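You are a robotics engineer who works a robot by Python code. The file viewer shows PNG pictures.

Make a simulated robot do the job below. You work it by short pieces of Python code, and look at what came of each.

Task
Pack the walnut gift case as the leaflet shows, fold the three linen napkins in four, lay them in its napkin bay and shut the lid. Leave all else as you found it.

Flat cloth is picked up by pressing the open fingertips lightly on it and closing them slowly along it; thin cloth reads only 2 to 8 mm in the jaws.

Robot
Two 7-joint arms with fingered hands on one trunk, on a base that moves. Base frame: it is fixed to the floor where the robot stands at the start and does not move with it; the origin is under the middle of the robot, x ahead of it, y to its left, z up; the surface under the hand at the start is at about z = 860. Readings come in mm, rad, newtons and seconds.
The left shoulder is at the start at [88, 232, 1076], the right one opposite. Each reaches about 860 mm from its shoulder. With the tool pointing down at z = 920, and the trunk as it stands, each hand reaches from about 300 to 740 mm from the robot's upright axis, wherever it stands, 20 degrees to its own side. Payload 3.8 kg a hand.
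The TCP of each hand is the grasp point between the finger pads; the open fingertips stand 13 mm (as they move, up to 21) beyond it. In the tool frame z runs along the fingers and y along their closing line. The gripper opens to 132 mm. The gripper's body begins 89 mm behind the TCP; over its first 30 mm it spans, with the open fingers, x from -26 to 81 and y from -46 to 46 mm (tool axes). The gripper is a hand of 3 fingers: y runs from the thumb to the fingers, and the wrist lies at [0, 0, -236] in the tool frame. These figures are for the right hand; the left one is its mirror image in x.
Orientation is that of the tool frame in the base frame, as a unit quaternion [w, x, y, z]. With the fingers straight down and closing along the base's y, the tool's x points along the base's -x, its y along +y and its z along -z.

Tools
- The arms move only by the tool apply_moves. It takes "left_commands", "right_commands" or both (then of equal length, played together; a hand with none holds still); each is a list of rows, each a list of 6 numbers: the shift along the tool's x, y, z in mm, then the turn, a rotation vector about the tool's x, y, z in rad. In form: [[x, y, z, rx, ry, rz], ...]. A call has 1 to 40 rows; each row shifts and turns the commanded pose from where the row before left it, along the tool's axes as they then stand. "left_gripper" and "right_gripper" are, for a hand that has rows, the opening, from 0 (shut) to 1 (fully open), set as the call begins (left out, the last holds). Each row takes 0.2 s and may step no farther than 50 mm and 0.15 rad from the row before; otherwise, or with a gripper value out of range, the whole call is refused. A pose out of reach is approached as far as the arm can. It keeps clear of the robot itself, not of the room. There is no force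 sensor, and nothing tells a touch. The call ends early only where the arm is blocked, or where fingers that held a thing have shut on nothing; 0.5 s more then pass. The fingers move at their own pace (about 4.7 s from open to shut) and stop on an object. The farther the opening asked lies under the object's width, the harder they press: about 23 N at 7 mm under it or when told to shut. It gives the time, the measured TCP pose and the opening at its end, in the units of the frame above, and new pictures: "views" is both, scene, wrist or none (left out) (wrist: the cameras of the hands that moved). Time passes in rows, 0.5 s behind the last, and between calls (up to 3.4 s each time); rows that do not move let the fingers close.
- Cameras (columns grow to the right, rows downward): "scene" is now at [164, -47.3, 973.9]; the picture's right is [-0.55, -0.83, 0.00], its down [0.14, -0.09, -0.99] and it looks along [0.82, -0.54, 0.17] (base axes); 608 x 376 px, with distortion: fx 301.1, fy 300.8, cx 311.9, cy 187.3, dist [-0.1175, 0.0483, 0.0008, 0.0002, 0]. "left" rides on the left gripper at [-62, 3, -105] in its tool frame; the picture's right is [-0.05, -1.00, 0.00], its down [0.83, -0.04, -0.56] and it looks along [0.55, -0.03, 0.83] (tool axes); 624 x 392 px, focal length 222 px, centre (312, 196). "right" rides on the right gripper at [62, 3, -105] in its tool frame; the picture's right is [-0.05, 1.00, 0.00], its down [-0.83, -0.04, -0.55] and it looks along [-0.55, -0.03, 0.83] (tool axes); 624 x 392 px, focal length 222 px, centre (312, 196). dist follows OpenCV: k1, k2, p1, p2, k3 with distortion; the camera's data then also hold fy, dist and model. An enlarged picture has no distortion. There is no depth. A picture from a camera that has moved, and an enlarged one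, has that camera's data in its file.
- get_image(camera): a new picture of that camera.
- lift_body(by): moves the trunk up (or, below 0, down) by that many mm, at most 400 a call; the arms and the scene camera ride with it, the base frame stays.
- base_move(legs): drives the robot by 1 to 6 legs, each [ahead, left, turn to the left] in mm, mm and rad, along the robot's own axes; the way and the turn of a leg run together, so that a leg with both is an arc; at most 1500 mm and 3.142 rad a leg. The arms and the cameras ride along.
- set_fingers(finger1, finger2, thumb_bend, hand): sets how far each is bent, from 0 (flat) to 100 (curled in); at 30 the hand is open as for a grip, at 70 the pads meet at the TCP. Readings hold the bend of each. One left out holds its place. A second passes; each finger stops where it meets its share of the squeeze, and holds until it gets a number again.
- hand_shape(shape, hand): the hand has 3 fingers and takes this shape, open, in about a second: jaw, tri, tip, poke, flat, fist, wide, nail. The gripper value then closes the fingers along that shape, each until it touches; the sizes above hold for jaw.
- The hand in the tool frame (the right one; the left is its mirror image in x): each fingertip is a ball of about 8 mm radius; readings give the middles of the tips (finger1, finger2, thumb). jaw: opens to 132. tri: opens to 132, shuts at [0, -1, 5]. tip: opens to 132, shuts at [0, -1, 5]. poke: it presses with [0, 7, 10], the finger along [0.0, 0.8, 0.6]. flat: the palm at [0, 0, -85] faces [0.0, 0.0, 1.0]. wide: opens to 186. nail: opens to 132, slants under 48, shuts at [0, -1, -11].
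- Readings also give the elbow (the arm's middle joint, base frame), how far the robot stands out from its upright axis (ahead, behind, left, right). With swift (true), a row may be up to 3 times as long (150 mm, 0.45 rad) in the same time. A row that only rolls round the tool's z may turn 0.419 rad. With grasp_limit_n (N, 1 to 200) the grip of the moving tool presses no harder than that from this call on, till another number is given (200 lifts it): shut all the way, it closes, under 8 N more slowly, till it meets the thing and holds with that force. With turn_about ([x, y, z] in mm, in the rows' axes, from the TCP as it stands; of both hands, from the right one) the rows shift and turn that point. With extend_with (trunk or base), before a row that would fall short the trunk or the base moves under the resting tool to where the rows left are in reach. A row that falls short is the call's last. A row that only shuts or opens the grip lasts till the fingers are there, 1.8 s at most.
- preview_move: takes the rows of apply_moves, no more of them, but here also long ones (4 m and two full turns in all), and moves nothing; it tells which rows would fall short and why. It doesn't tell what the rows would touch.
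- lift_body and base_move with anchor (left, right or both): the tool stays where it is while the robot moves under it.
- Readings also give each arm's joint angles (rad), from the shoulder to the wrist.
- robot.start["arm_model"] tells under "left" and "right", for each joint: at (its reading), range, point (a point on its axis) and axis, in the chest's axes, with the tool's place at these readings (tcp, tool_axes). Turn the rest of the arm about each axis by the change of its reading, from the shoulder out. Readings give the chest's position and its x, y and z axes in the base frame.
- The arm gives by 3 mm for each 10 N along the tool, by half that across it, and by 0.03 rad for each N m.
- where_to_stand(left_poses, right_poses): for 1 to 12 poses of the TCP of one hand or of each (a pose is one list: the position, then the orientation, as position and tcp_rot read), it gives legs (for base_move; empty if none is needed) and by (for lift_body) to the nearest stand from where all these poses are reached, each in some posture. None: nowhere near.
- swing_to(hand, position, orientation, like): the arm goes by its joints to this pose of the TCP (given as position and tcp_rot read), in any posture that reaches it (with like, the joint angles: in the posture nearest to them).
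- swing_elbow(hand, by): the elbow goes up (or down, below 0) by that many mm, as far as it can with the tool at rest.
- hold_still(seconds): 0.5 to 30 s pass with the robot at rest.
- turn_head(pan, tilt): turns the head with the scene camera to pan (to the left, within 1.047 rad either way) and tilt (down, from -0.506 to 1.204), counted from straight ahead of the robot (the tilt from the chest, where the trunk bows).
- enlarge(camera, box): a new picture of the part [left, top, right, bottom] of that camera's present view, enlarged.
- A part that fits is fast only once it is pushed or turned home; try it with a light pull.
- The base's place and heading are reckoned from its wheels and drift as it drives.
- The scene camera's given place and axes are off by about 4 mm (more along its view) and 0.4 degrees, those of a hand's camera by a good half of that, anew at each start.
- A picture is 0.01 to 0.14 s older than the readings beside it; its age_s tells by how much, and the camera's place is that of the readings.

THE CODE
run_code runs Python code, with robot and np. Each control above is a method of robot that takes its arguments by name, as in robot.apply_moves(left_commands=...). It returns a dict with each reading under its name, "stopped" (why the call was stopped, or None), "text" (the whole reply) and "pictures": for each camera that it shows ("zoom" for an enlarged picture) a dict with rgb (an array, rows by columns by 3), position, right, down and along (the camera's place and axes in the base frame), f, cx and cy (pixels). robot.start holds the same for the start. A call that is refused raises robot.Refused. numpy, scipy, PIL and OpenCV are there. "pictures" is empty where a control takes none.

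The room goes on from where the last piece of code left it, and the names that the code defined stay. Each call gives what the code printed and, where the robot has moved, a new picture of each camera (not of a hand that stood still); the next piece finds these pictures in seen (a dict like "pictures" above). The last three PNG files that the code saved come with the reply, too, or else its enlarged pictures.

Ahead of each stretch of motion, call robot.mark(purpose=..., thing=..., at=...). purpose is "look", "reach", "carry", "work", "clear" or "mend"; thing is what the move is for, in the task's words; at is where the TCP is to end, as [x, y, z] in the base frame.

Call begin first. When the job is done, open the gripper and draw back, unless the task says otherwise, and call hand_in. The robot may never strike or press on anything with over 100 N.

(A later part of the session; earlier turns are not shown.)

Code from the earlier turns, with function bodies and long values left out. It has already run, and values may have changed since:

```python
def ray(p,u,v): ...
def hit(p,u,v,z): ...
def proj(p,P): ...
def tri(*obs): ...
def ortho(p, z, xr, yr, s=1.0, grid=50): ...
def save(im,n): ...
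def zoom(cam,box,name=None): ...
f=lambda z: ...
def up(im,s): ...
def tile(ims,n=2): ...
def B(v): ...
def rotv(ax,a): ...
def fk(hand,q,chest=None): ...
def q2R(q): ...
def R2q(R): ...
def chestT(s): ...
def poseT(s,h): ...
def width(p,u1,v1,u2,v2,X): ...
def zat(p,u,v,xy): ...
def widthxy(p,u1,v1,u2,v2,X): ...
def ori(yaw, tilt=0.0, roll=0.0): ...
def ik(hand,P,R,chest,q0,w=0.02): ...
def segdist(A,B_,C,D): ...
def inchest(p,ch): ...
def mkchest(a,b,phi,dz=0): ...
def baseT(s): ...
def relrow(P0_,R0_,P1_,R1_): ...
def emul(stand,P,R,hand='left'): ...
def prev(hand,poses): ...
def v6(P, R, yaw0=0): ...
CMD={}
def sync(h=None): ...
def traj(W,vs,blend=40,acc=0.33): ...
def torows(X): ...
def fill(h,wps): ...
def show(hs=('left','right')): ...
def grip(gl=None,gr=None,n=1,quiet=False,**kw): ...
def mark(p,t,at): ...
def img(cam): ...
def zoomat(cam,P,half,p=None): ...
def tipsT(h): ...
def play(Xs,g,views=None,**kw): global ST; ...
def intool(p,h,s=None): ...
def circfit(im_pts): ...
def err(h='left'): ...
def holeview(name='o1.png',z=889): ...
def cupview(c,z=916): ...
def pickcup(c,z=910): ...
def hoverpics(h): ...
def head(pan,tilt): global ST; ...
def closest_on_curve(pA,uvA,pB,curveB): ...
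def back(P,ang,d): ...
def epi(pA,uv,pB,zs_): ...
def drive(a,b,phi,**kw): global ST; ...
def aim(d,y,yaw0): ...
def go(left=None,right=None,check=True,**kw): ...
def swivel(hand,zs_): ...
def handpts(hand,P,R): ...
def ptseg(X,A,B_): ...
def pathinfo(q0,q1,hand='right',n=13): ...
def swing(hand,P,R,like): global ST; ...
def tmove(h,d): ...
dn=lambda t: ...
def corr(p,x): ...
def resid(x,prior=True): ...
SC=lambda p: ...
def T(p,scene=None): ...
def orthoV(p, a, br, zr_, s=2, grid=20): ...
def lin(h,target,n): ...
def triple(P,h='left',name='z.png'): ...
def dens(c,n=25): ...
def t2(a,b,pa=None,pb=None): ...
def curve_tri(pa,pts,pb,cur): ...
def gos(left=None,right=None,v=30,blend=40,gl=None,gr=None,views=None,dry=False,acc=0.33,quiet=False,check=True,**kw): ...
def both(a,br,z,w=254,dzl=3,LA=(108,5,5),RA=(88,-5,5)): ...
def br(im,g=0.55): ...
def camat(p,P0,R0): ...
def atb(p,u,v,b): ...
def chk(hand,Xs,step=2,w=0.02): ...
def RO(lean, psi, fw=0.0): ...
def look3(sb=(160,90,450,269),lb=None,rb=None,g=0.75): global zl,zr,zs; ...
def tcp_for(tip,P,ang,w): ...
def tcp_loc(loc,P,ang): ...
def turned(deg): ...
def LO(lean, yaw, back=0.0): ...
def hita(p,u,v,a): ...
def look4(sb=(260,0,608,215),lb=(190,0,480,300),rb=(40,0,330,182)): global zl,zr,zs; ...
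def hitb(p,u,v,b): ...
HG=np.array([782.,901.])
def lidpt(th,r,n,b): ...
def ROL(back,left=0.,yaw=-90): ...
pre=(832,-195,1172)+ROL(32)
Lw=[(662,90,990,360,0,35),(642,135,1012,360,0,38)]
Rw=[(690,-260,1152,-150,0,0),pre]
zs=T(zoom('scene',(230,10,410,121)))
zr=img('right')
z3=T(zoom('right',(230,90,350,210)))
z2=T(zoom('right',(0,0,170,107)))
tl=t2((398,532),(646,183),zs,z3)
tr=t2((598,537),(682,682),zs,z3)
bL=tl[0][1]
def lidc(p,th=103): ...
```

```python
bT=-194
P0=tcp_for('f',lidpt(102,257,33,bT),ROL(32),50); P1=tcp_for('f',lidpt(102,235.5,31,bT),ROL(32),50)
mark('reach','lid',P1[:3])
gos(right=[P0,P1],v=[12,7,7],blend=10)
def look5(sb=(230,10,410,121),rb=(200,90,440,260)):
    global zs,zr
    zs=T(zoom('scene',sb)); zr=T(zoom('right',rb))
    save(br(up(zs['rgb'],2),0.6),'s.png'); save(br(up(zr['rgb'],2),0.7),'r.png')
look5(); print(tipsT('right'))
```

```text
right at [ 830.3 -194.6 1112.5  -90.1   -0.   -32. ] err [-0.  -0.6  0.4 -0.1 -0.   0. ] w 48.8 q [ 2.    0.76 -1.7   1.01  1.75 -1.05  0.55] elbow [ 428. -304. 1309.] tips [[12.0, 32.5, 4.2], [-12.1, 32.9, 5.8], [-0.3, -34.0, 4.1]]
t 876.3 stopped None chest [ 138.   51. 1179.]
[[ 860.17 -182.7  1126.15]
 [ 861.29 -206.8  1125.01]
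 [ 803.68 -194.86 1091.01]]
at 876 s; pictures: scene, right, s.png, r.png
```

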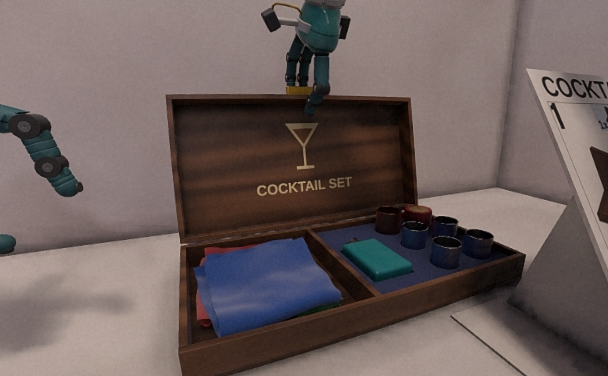

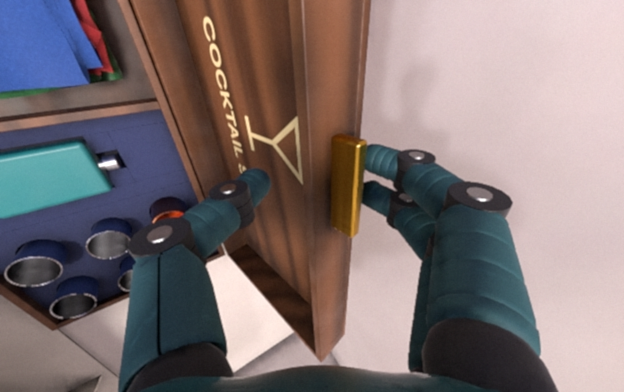

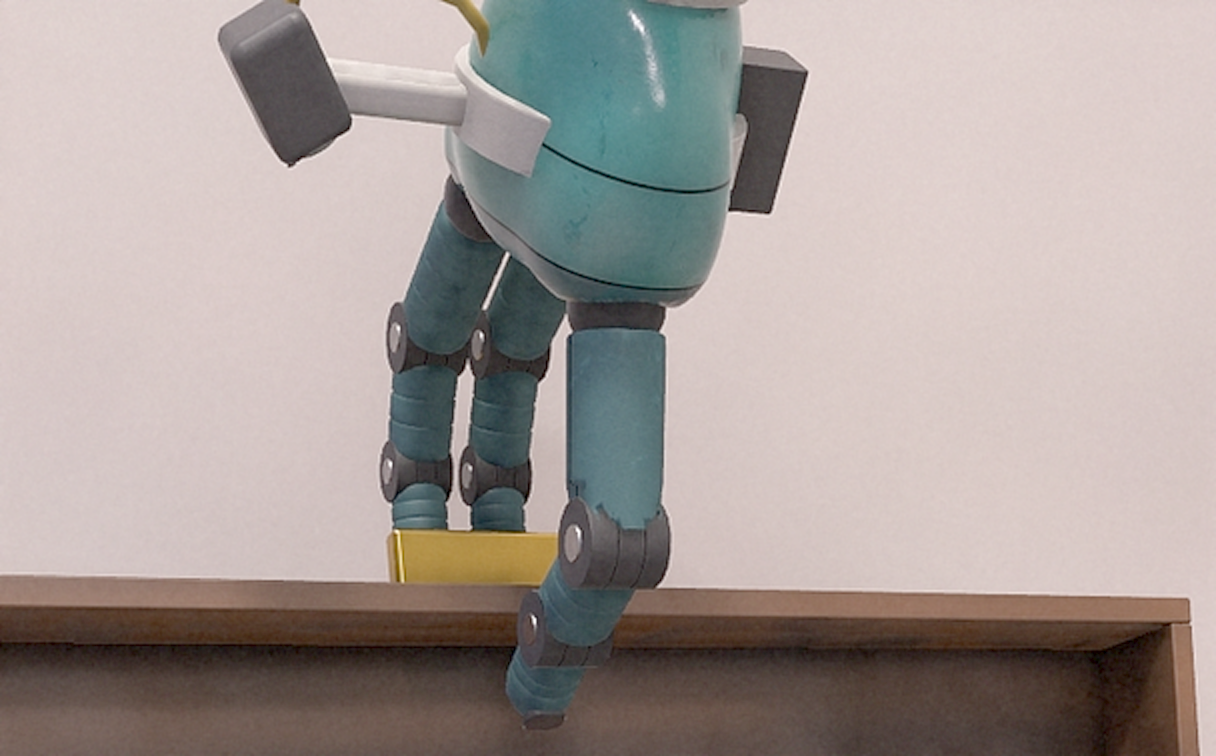

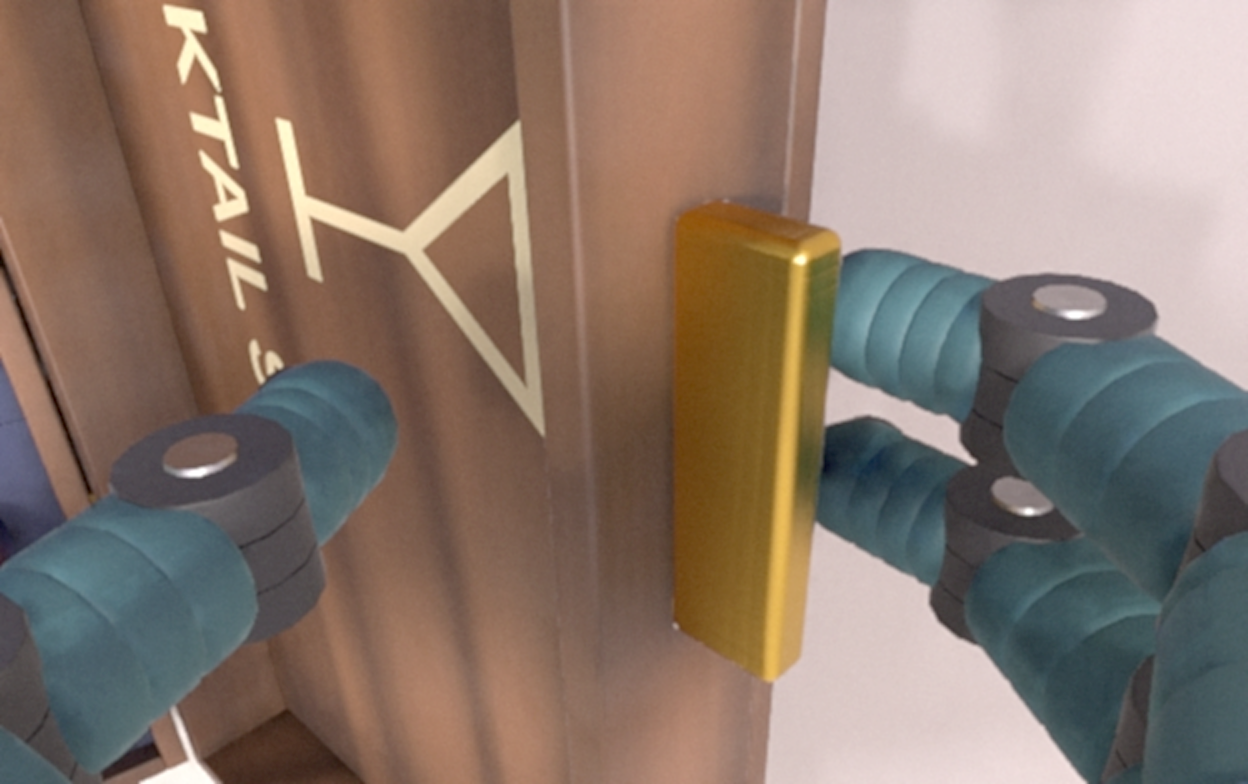

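```python
def lidrows(tip,K,w0,w1):
    X=[CMD['right']]
    for i,(th,r,n,b,bk,lf) in enumerate(K):
        w=w0+np.sign(w1-w0)*min(abs(w1-w0),5.6*(i+1))
        X.append(np.array(tcp_for(tip,lidpt(th,r,n,b),ROL(bk,lf),w),float))
    return np.array(X)
K=[(th,235.5,n,bT,bk,0) for th,n,bk in ((102,28,32),(101.3,26,31.4),(100,26,30),(98,26,28),(95.5,26,25.7),(93,26,23.5),(90.5,26,21.3),(88.5,26,19.6),(87.5,26,19))]
X=lidrows('f',K,50,36); print(X.round(1))
mark('work','lid',tuple(X[-1,:3]))
play({'right':X},{'right':36}); show(['right']); look5(sb=(220,0,460,148)); print(tipsT('right'))
```

```text
[[ 830.4 -194.  1112.1  -90.    -0.   -32. ]
 [ 829.8 -194.  1114.2  -90.    -0.   -32. ]
 [ 827.4 -194.  1117.3  -90.     0.   -31.4]
 [ 823.2 -194.  1120.2  -90.     0.   -30. ]
 [ 815.  -194.  1123.2  -90.    -0.   -28. ]
 [ 804.6 -194.  1126.6  -90.     0.   -25.7]
 [ 794.3 -194.  1129.5  -90.     0.   -23.5]
 [ 783.8 -194.  1131.9  -90.     0.   -21.3]
 [ 775.5 -194.  1133.6  -90.     0.   -19.6]
 [ 771.3 -194.  1134.1  -90.     0.   -19. ]]
right at [ 771.2 -194.  1134.7  -89.9    0.1  -19.2] err [-0.2  0.   0.6  0.1  0.1 -0.2] w 35.1 q [ 2.05  0.79 -1.64  1.02  1.87 -1.33  0.49] elbow [ 418. -307. 1327.] tips [[11.8, 25.8, 4.6], [-11.5, 27.1, 5.7], [0.7, -28.0, 5.4]]
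t 878.6 stopped None chest [ 138.   51. 1179.]
[[ 797.01 -182.13 1138.87]
 [ 798.65 -205.43 1138.21]
 [ 746.49 -193.31 1120.39]]
at 879 s; pictures: scene, right, s.png, r.png
```

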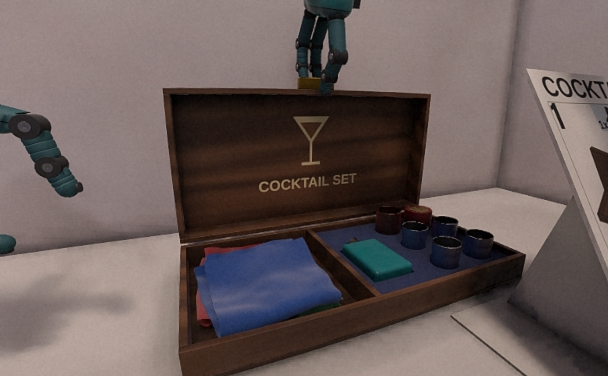

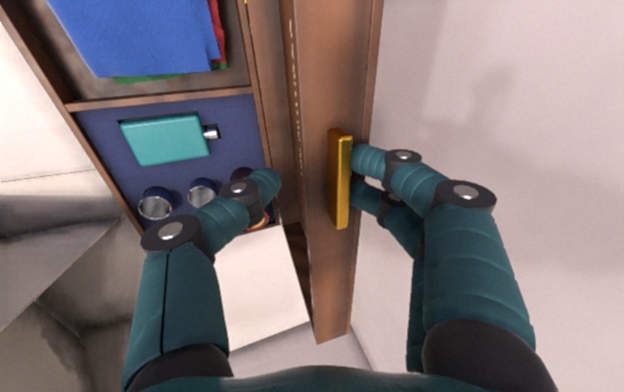

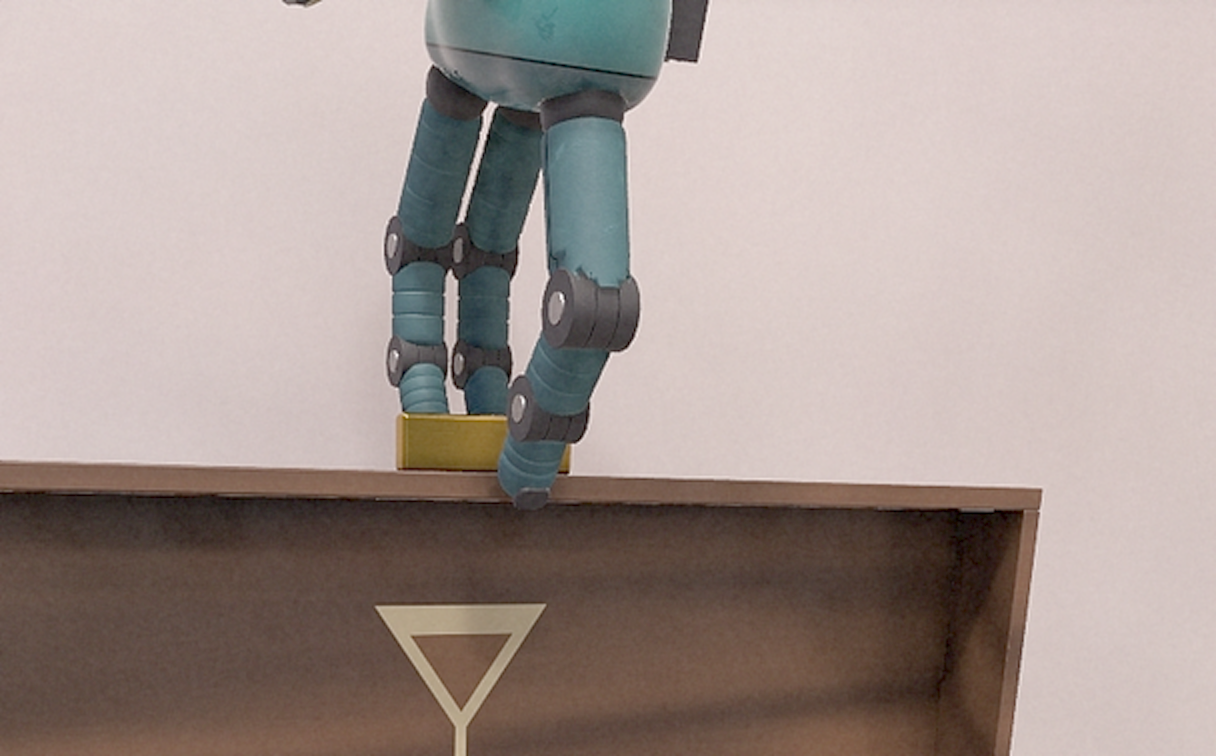

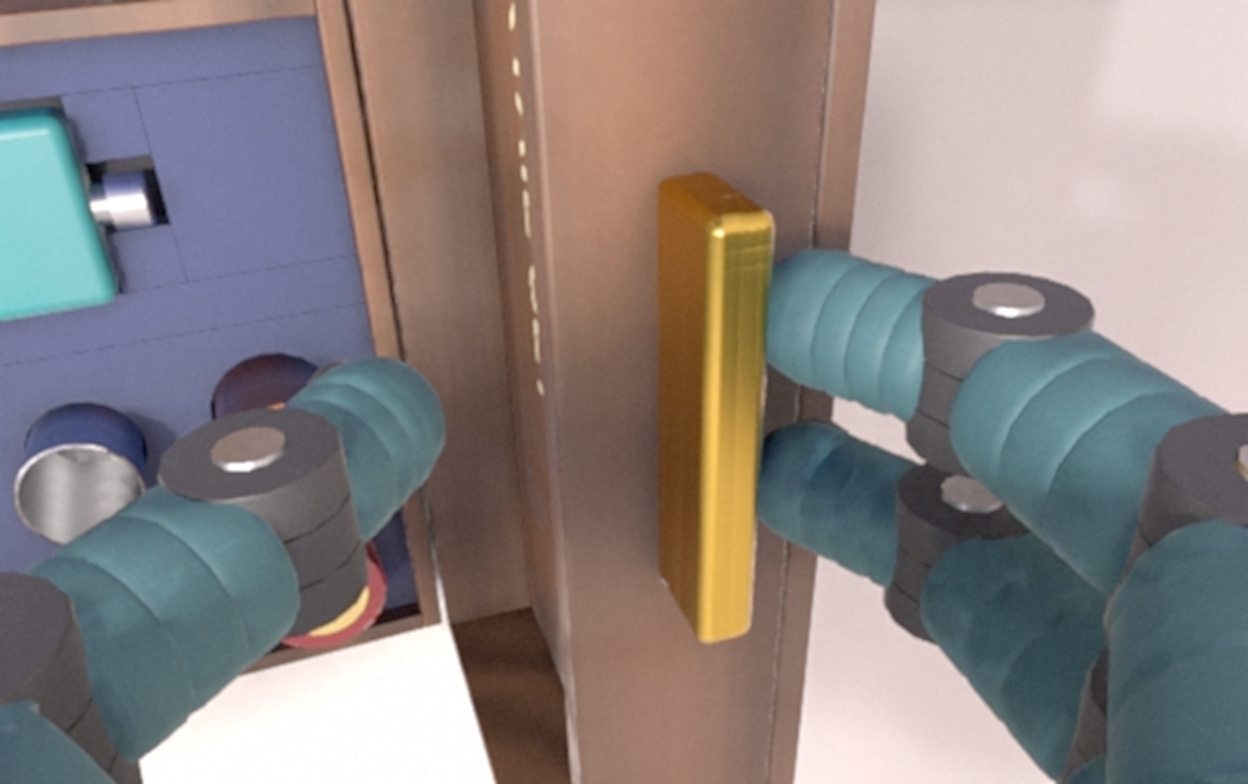

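```python
def tabm(th,pts):
    for n,uv in pts.items():
        p=hitb(zr,*uv,-167.5); print(n,p,lidc(p,th))
tabm(87.5,{'top front':(716,216),'top back':(772,210),'base front':(659,181),'base back':(712,172)})
print(t2((402,414),(716,216),zs,zr),[lidc(t,87.5) for t in tipsT('right')])
print('rim R',hitb(zs,1041,489,-418),lidc(hitb(zs,1041,489,-418),87.5))
```

```text
top front [ 784.2 -167.5 1141.6] [240.3  12.7]
top back [ 790.1 -167.5 1142.6] [241.   18.6]
base front [ 783.6 -167.5 1128. ] [226.7  11.5]
base back [ 790.3 -167.5 1127.8] [226.2  18.2]
(array([ 784.72, -166.33, 1141.35]), [1.3, 1.3]) [array([237. ,  25.4]), array([236.3,  27. ]), array([220.7, -25.9])]
rim R [ 774.  -418.  1121.6] [220.7   1.6]
at 879 s; pictures: none, as the robot has not moved
```

```python
K=[(th,236,26.5,bT,bk,0) for th,bk in ((86.8,17),(85.5,15),(84,13.5),(82,12.5),(80,12.5),(77.5,13.5),(74.5,15.5),(71,19),(67.5,22.5),(64.5,25.5),(62.5,27.5),(62,28))]
X=lidrows('f',K,36,10)
for i,x in enumerate(X[1:]):
    w=max(10,36-5.6*(i+1)); print(lidc(x[:3]+ori(*x[3:])@[0,-(w/2+8),4],K[i][0]),end=' ')
print(); print(robot.preview_move(right_commands=torows(X))['text'][:80])
mark('work','lid',tuple(X[-1,:3]))
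play({'right':X},{'right':10}); show(['right']); look5(sb=(220,0,500,173)); print([lidc(t,62) for t in tipsT('right')])
```

```text
[226.4 -18.9] [230.  -13.9] [232.9  -8.6] [235.2  -3.1] [236.4   0.5] [237.    0.5] [237.5   0.5] [237.5   0.5] [237.5   0.5] [237.5   0.5] [237.5   0.5] [237.5   0.5] 
every row is in reach
right fingertips at the last pose, as now bent (base frame
right at [ 680.3 -193.6 1121.7  -90.     0.   -28. ] err [-0.3  0.4  1.1 -0.   0.  -0. ] w 8.9 q [ 2.14  1.13 -1.72  1.75  1.67 -1.12  0.92] elbow [ 345. -390. 1355.] tips [[12.4, 12.2, 4.8], [-12.0, 11.5, 4.4], [0.1, -10.2, 1.9]]
t 881.5 stopped None chest [ 137.   51. 1179.]
[array([237.8,  26. ]), array([238.2,  25.3]), array([240.7,   3.6])]
at 881 s; pictures: scene, right, s.png, r.png
```

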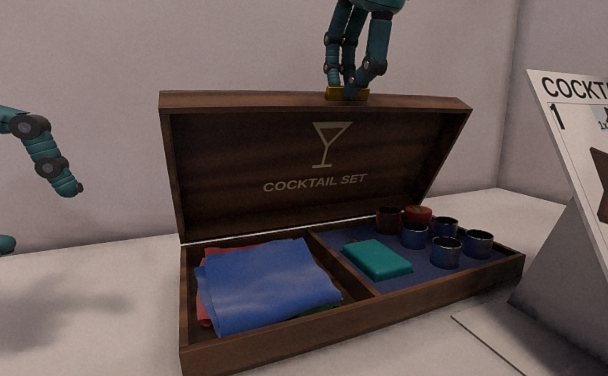

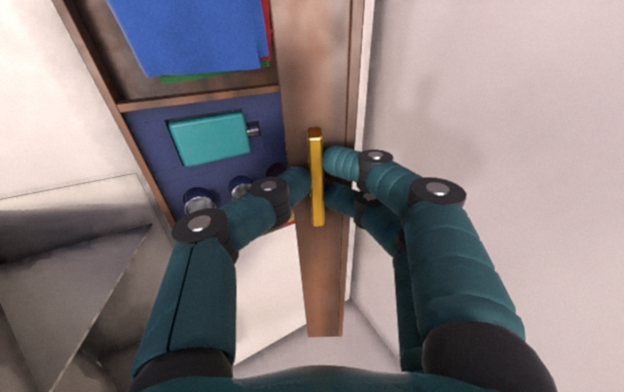

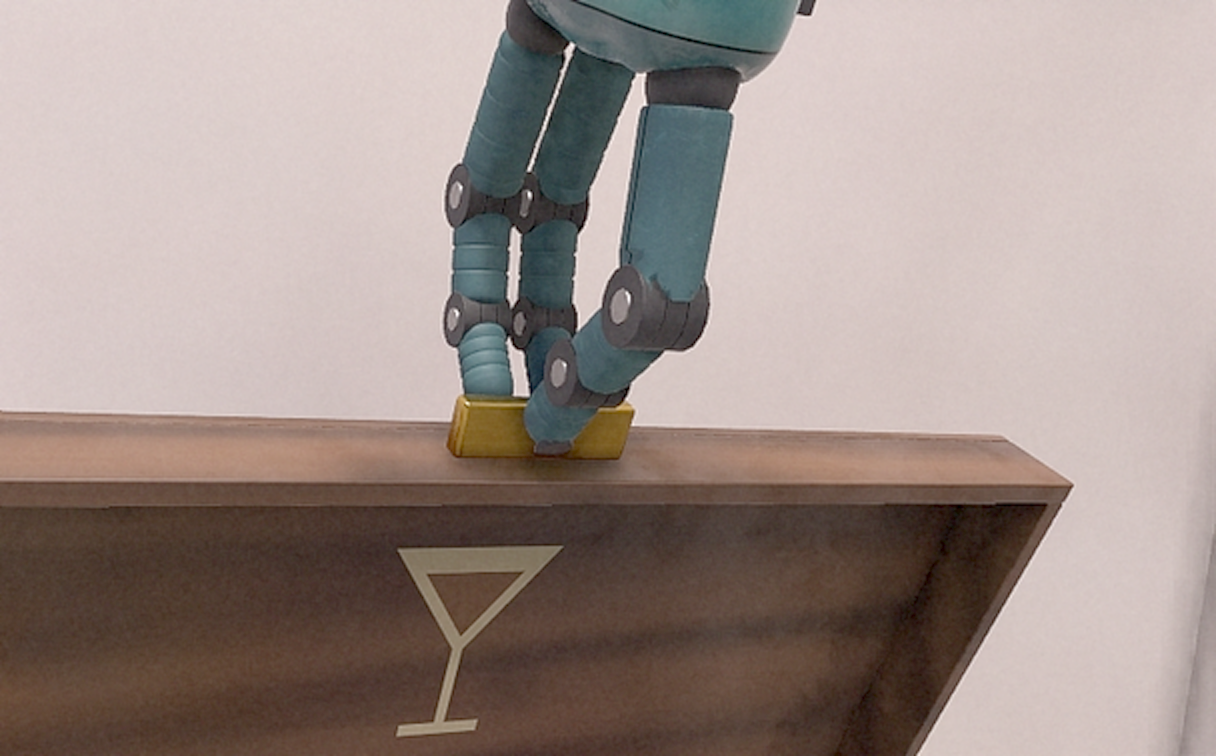

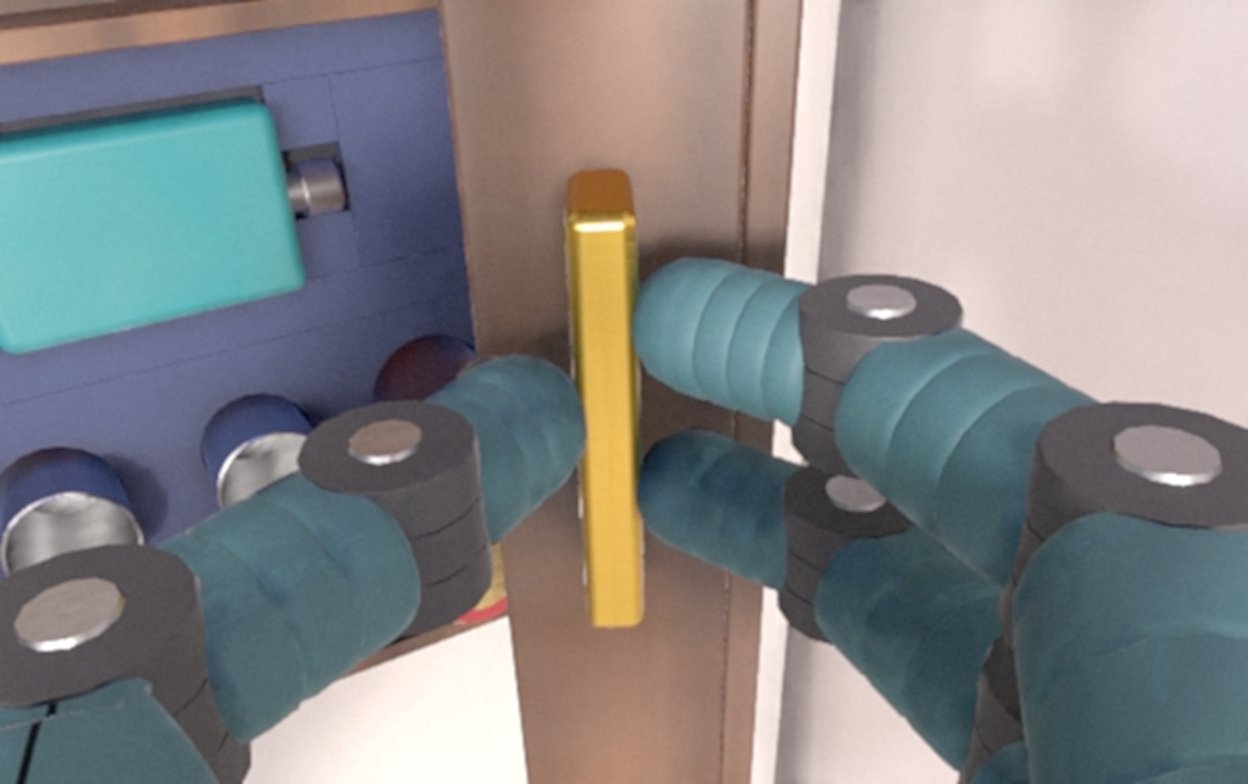

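```python
tabm(62,{'top front':(570,213),'top back':(634,213),'base front':(567,176),'base back':(630,172)})
p=t2((466,396),(572,215),zs,zr); print(p,lidc(p[0],62))
print('rim R',hitb(zs,1073,486,-418),lidc(hitb(zs,1073,486,-418),62))
th_=t2((548,425),(520,420),zs,zr); print(th_,lidc(th_[0],62))
```

```text
top front [ 680.7 -167.5 1119.9] [240.8  13.3]
top back [ 686.1 -167.5 1124.1] [242.   20.1]
base front [ 686.4 -167.5 1108.1] [227.7  12.8]
base back [ 693.  -167.5 1111.3] [227.5  20.1]
(array([ 680.38, -166.17, 1121.78]), [1.0, 1.0]) [242.6  13.9]
rim R [ 678.4 -418.  1095.2] [220.1  -0.3]
(array([ 675.53, -192.02, 1114.1 ]), [1.6, 1.6]) [238.1   6. ]
at 881 s; pictures: none, as the robot has not moved
```

```python
K=[(th,237,3.5,b,bk,lf) for th,b,bk,lf in ((61.5,-194,28.5,0),(60.5,-194,29.5,0),(59,-194,30.5,0.3),(57,-194,31.5,0.8),(54.5,-193.5,32,1.5),(52,-193,32,2.3),(49,-192.5,32,3.2),(46,-192,32,4.2),(43,-191.5,32,5.2),(40,-191,32,6.2),(37,-190.5,32,7.2),(34.5,-190,32,8),(33,-190,32,8.5),(32.5,-190,32,8.7))]
X=lidrows('t',K,9,82)
for i,x in enumerate(X[1:]):
    w=min(82,9+5.6*(i+1)); print(lidc(x[:3]+ori(*x[3:])@[0,(w/2+8),5.5],K[i][0]),end=' ')
print(); print(robot.preview_move(right_commands=torows(X))['text'][:30]); chk('right',X,7)
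mark('work','lid',tuple(X[-1,:3]))
play({'right':X},{'right':82}); show(['right']); look5(sb=(240,30,560,228),rb=(150,90,470,290)); print([lidc(t,32.5) for t in tipsT('right')])
```

```text
[235.5  34.1] [235.5  39.7] [235.1  45.3] [234.3  50.8] [232.3  56.3] [229.4  61.6] [225.5  66.7] [221.   71.5] [216.1  75.9] [210.6  80.1] [204.6  83.8] [198.9  87.4] [194.4  91.5] [193.6  91.3] 
every row is in reach
right fi
[ 681. -194. 1121.  -90.   -0.  -28.] [ 2.14  1.13 -1.73  1.75  1.67 -1.12  0.92] 0.0 elbow [ 345. -390. 1355.] leaf 182
[ 654. -192. 1103.  -91.   -3.  -32.] [ 2.15  1.17 -1.76  1.95  1.48 -1.11  1.13] 0.0 elbow [ 334. -399. 1356.] leaf 150
[ 623. -187. 1061.  -93.   -9.  -32.] [ 2.13  1.13 -1.81  2.1   1.32 -1.17  1.34] 0.0 elbow [ 346. -392. 1351.] leaf 122
[ 623. -187. 1061.  -93.   -9.  -32.] [ 2.13  1.13 -1.81  2.1   1.32 -1.17  1.34] 0.0 elbow [ 346. -392. 1351.] leaf 122
right at [ 619.2 -188.6 1074.9  -93.9   -7.4  -36.1] err [-4.2 -1.3 14.3 -1.4  1.3 -3.7] w 85.1 q [ 2.17  1.16 -1.82  2.15  1.27 -1.16  1.41] elbow [ 337. -396. 1357.] tips [[13.0, 54.1, 4.7], [-11.9, 49.8, 4.9], [-0.4, -50.1, 4.2]]
t 884.8 stopped None chest [ 134.   50. 1179.]
[array([204.8, 106.8]), array([209.3, 104.5]), array([245.5,  11.2])]
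at 885 s; pictures: scene, right, left, s.png, r.png
```

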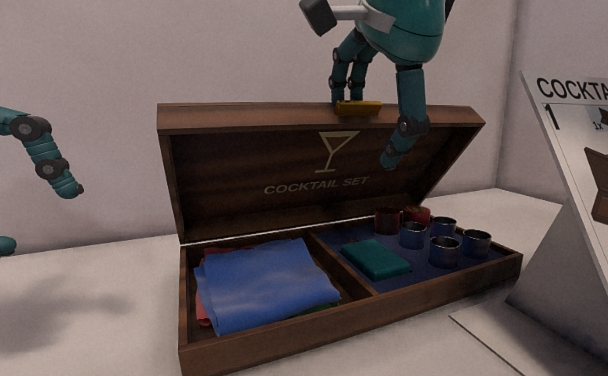

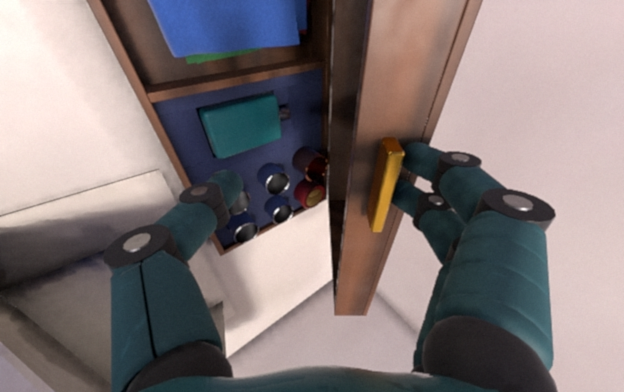

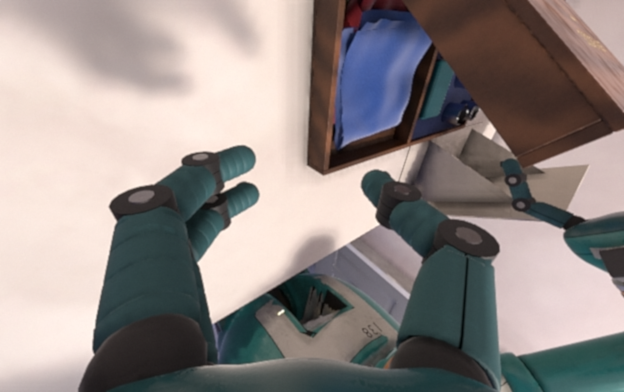

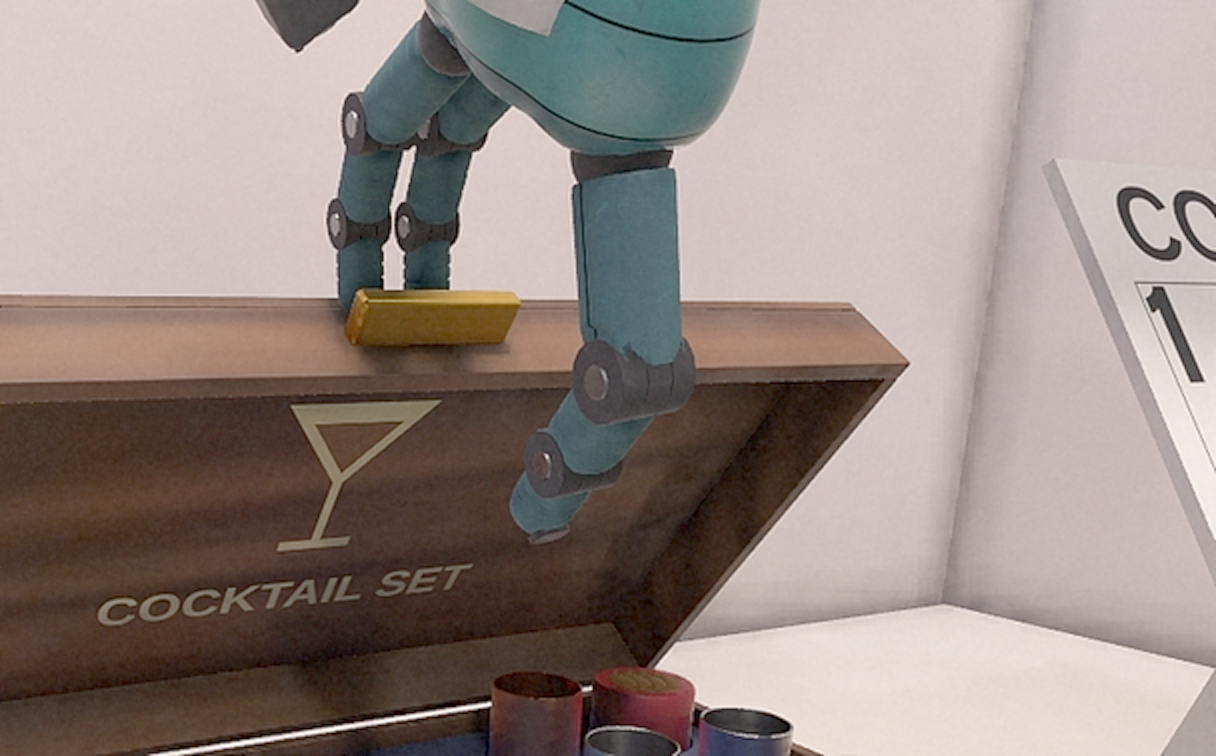

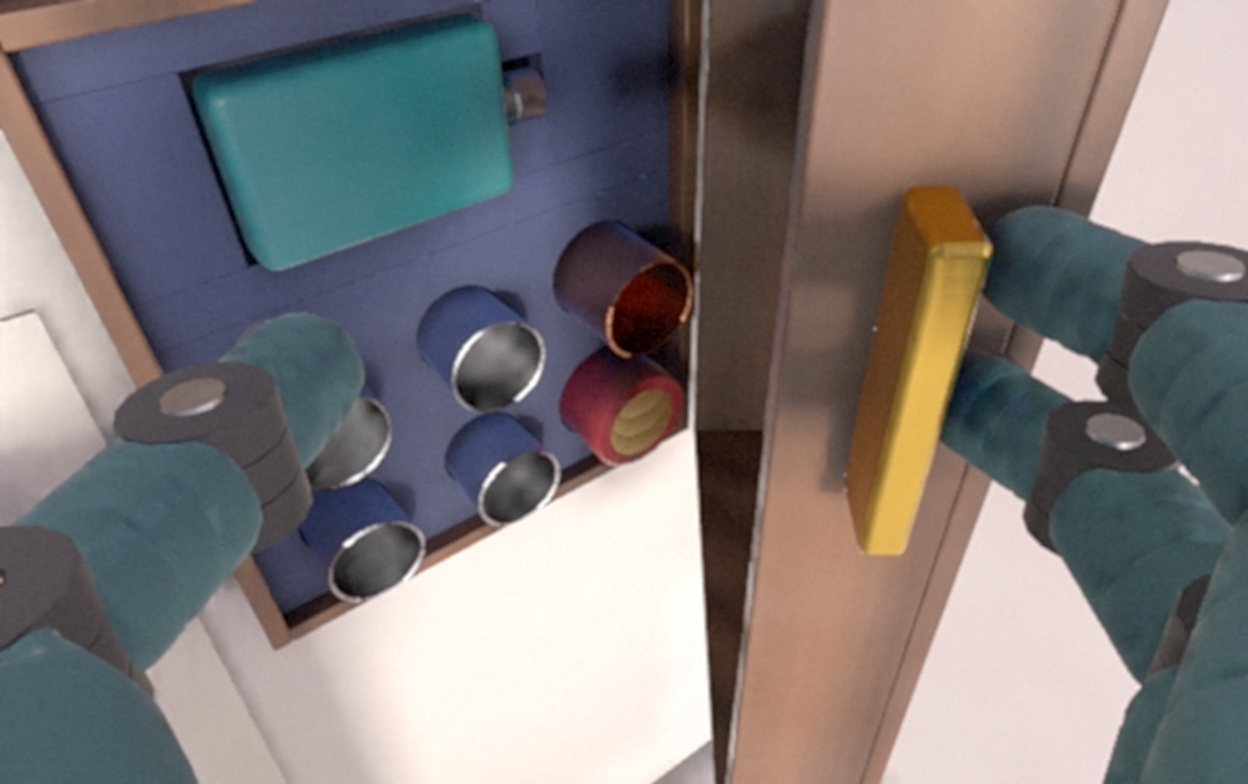

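```python
for n,uv in {'top front':(932,243),'top back':(990,240),'base front':(907,189),'base back':(955,186)}.items():
    p=hitb(zr,*uv,-167.5); print(n,p,lidc(p,52))
p=t2((360,290),(945,243),zs,zr); print(p,lidc(p[0],52))
p=hitb(zs,909,363,-418); print('rim R',p,lidc(p,52))
print([lidc(t,52) for t in tipsT('right')],tipsT('right'))
s0=img('scene'); z1=T(zoom('scene',(130,215,370,376))); save(br(up(z1['rgb'],2),0.6),'s.png')
zl=T(zoom('left',(260,0,560,188))); save(br(up(zl['rgb'],2),0.6),'l.png')
```

```text
top front [ 646.8 -167.5 1099.5] [239.7  15.7]
top back [ 652.7 -167.5 1103.3] [239.   22.7]
base front [ 655.1 -167.5 1088.6] [226.   15.5]
base back [ 660.5 -167.5 1092. ] [225.3  21.8]
(array([ 642.1 , -161.83, 1104.32]), [1.5, 1.5]) [246.3  14.9]
rim R [ 648.7 -418.  1076.6] [220.4   3.1]
[array([228.6,  32.3]), array([232.2,  28.6]), array([235.1, -71.4])] [[ 666.68 -175.24 1101.06]
 [ 661.63 -199.99 1101.61]
 [ 580.95 -190.6  1042.32]]
at 885 s; pictures: s.png, l.png
```

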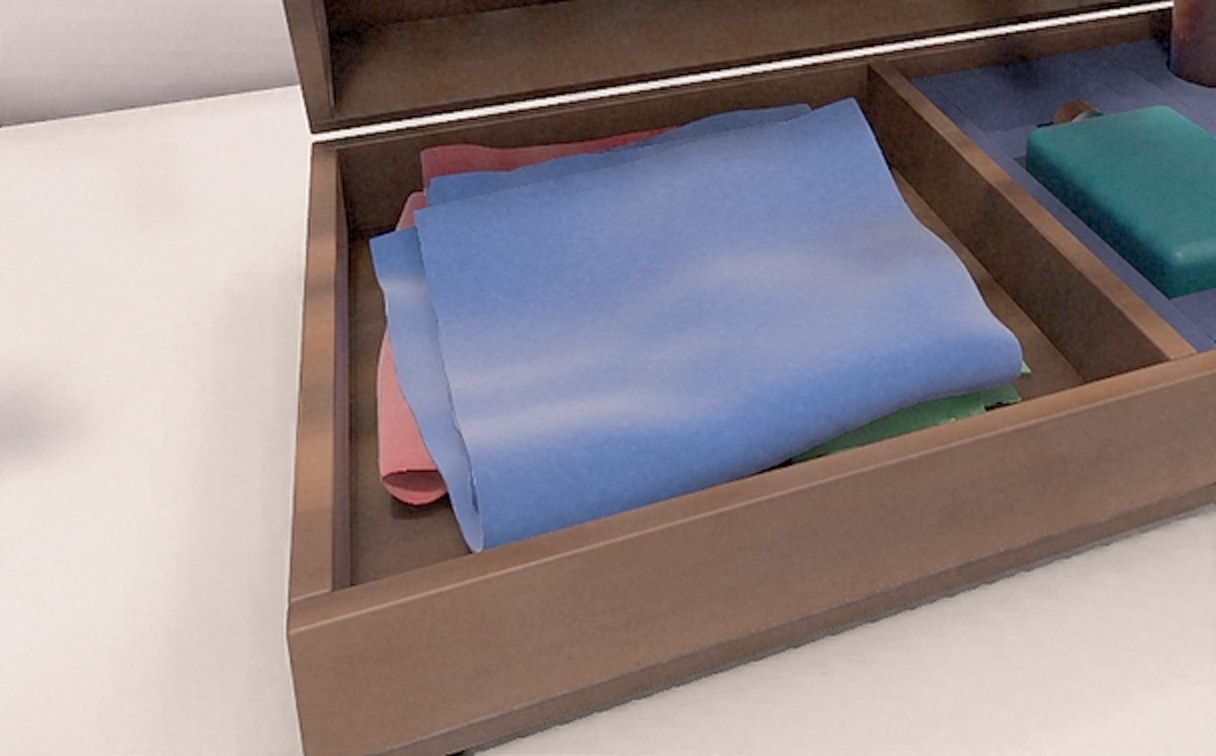

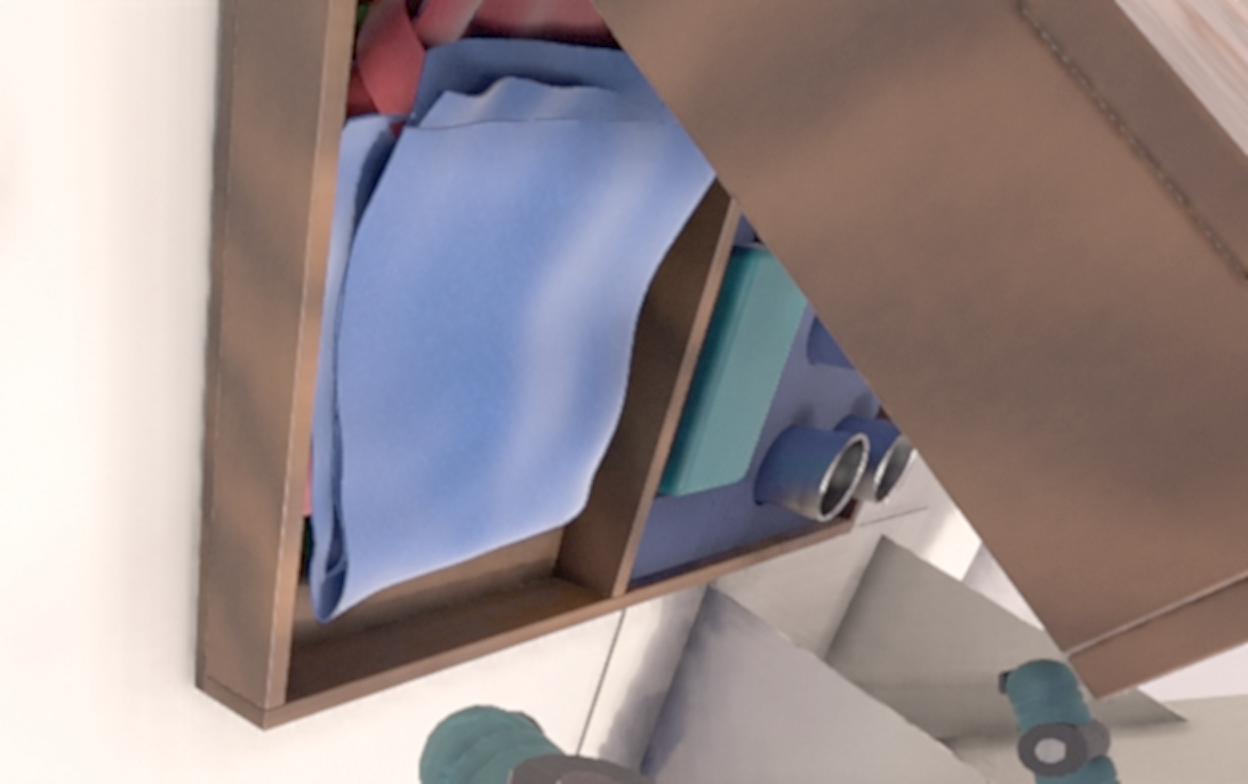

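```python
print('case NL',hit(z1,287/2,635/2,901),hit(zl,265/2,729/2,901))
sync('right'); print(CMD['right'])
K=[(53,r,n,b,bk,lf) for r,n,b,bk,lf in ((238,32,-188,35,7.4),(240,35,-188,33.5,7),(241,41,-188.5,31,6.4),(240,47,-189,28,5.7),(235,51,-190,25,5),(228,51.5,-190.5,22,4.3),(222,51,-191,19.5,3.6),(218.5,50,-191,18,3.2),(217,49,-191,17,3),(217,48.5,-191,17,3))]
X=lidrows('f',K,85,38); print(X.round(1))
for i,x in enumerate(X[1:]):
    w=max(38,85-5.6*(i+1)); print(lidc(x[:3]+ori(*x[3:])@[0,-(w/2+8),4],53),end=' ')
print(); print(robot.preview_move(right_commands=torows(X))['text'][:30]); chk('right',X,5)
```

```text
case NL [560.48  27.94 901.  ] [562.4  25.3 901. ]
[ 619.18 -188.55 1074.9   -93.9    -7.42  -36.1 ]
[[ 619.2 -188.6 1074.9  -93.9   -7.4  -36.1]
 [ 622.1 -189.2 1087.4  -92.4   -7.4  -35.3]
 [ 625.1 -189.  1093.5  -92.1   -7.   -33.8]
 [ 630.8 -189.2 1101.1  -91.8   -6.4  -31.2]
 [ 637.8 -189.4 1107.3  -91.4   -5.7  -28.2]
 [ 645.9 -190.2 1108.9  -91.1   -5.   -25.1]
 [ 652.6 -190.6 1106.5  -90.8   -4.3  -22.1]
 [ 658.2 -191.  1103.8  -90.6   -3.6  -19.5]
 [ 662.  -190.9 1102.1  -90.5   -3.2  -18. ]
 [ 663.1 -190.9 1101.2  -90.4   -3.   -17. ]
 [ 662.7 -190.9 1100.8  -90.4   -3.   -17. ]]
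[242.8 -63.2] [246.9 -54.5] [251.3 -42.6] [253.8 -30.4] [251.6 -20.1] [246.9 -13.2] [242.   -7.5] [238.2  -2.6] [236.9  -1.2] [236.9  -1.7] 
every row is in reach
right fi
[ 619. -189. 1075.  -94.   -7.  -36.] [ 2.17  1.16 -1.82  2.15  1.27 -1.16  1.41] 0.0 elbow [ 333. -397. 1358.] leaf 118
[ 646. -190. 1109.  -91.   -5.  -25.] [ 2.15  1.12 -1.72  1.84  1.63 -1.23  1.02] 0.0 elbow [ 343. -387. 1358.] leaf 157
[ 663. -191. 1101.  -90.   -3.  -17.] [ 2.1   1.04 -1.69  1.63  1.78 -1.29  0.84] 0.0 elbow [ 366. -371. 1346.] leaf 177
[ 663. -191. 1101.  -90.   -3.  -17.] [ 2.1   1.04 -1.69  1.63  1.78 -1.29  0.84] 0.0 elbow [ 366. -371. 1346.] leaf 177
at 885 s; pictures: scene
```

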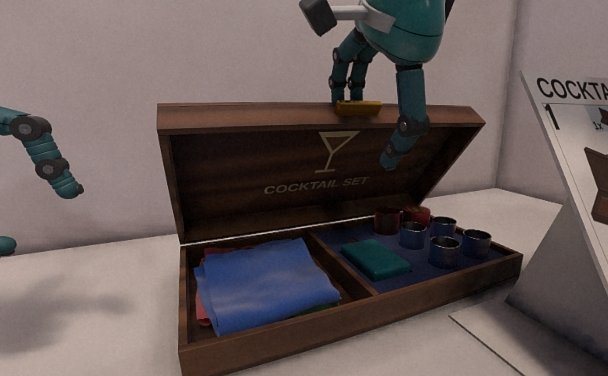

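```python
old=np.array(tcp_for('t',lidpt(32.5,237,3.5,-190),ROL(32,8.7),82),float); print(old)
print(robot.preview_move(right_commands=[[0,0,0,0,0,0]])['text'])
```

```text
[ 623.38 -187.25 1060.6   -92.53   -8.7   -32.42]
every row is in reach
right fingertips at the last pose, as now bent (base frame): [[555.0, -415.0, 1085.0], [543.0, -436.0, 1085.0], [467.0, -397.0, 1031.0]]
at 885 s; pictures: scene
```

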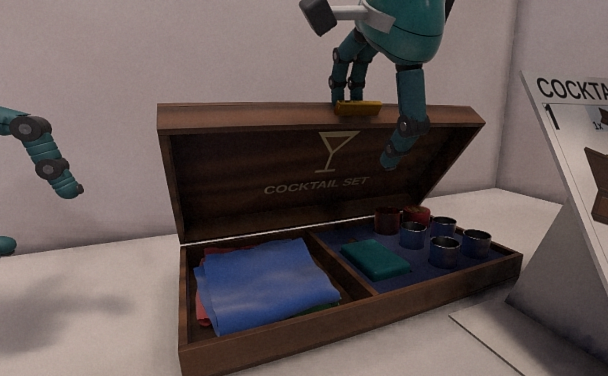

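```python
CMD['right']=old.copy()
X=lidrows('f',K,85,38)
mark('mend','lid',tuple(X[-1,:3]))
play({'right':X},{'right':38}); show(['right']); look5(sb=(240,30,560,228),rb=(150,90,470,290)); print([lidc(t,53) for t in tipsT('right')])
```

```text
right at [ 662.6 -190.5 1102.1  -90.5   -3.2  -17.2] err [-0.1  0.4  1.3 -0.1 -0.2 -0.2] w 38.5 q [ 2.14  1.04 -1.74  1.65  1.8  -1.26  0.84] elbow [ 365. -369. 1355.] tips [[11.5, 27.2, 5.6], [-12.0, 26.7, 4.9], [-1.2, -27.8, 4.1]]
t 886.9 stopped None chest [ 138.   51. 1179.]
[array([217.4,  49.1]), array([219.4,  49.4]), array([238.1,  -1.9])]
at 887 s; pictures: scene, right, left, s.png, r.png
```

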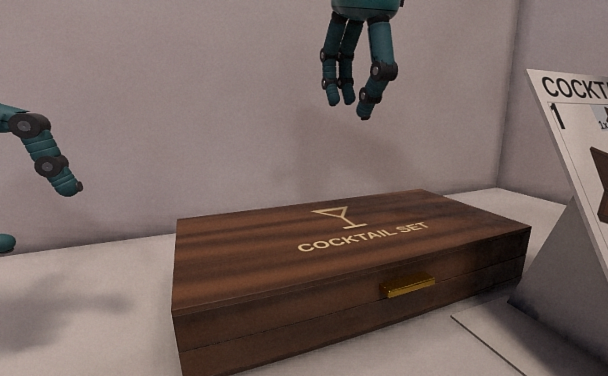

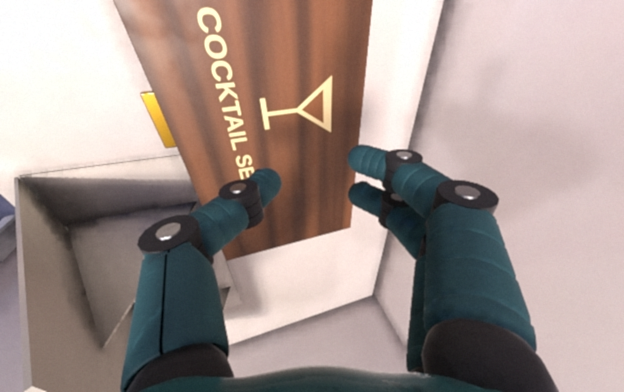

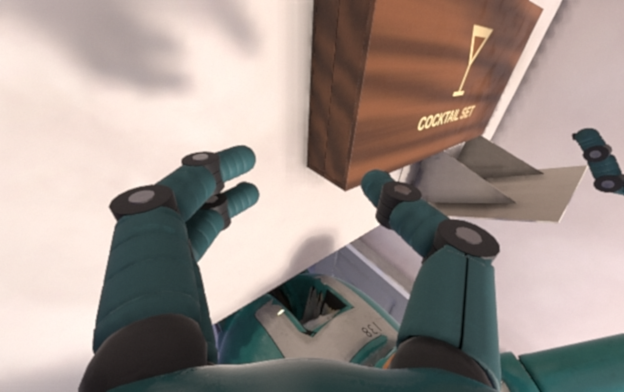

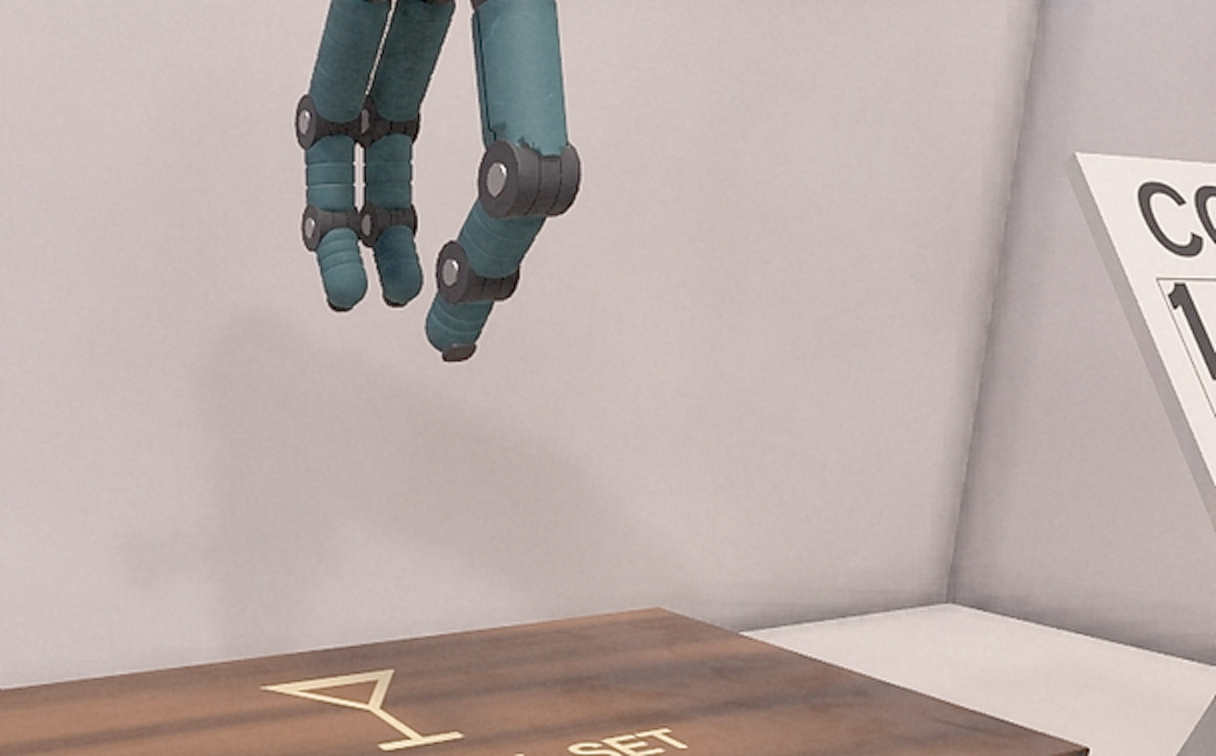

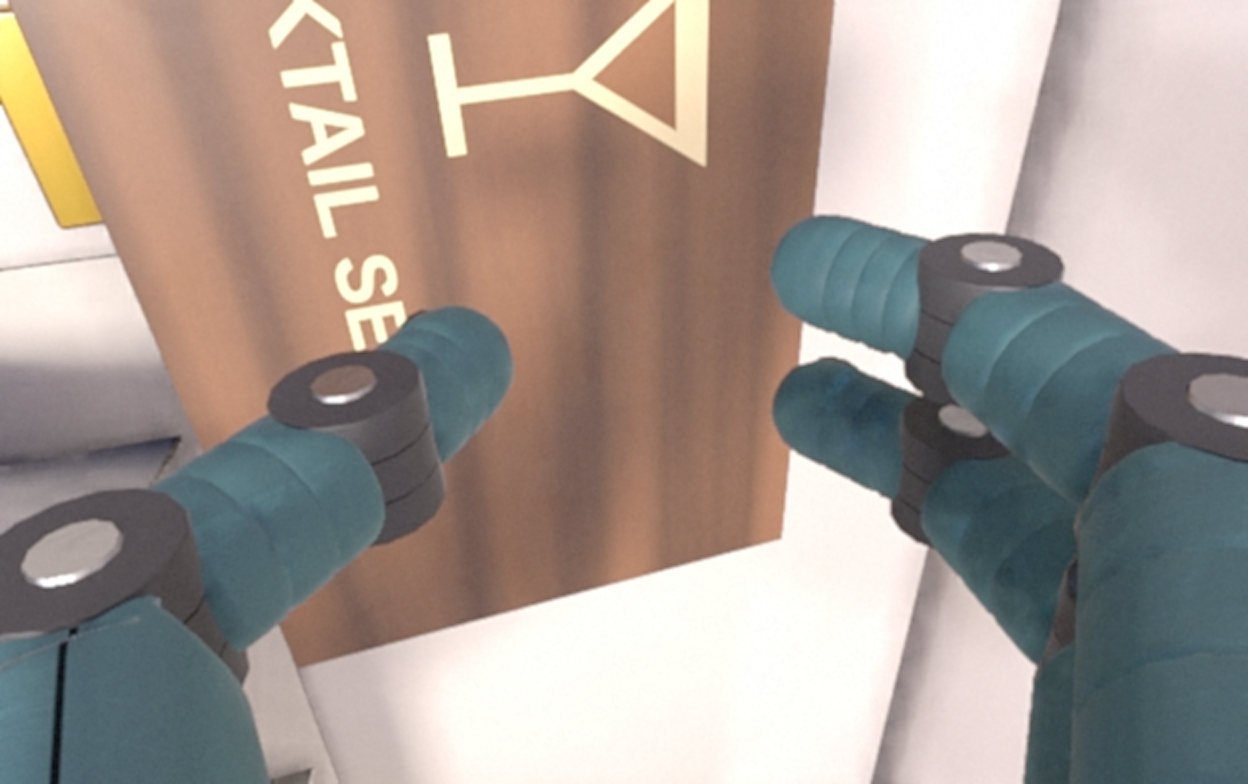

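```python
z1=T(zoom('scene',(160,190,560,376))); save(br(up(z1['rgb'],2),0.5),'s.png')
zl=T(zoom('left',(270,0,470,200))); save(br(up(zl['rgb'],2),0.55),'l.png')
z2=T(zoom('scene',(420,200,560,330))); save(br(up(z2['rgb'],2),0.45),'r.png')
```

```text
at 887 s; pictures: s.png, l.png, r.png
```

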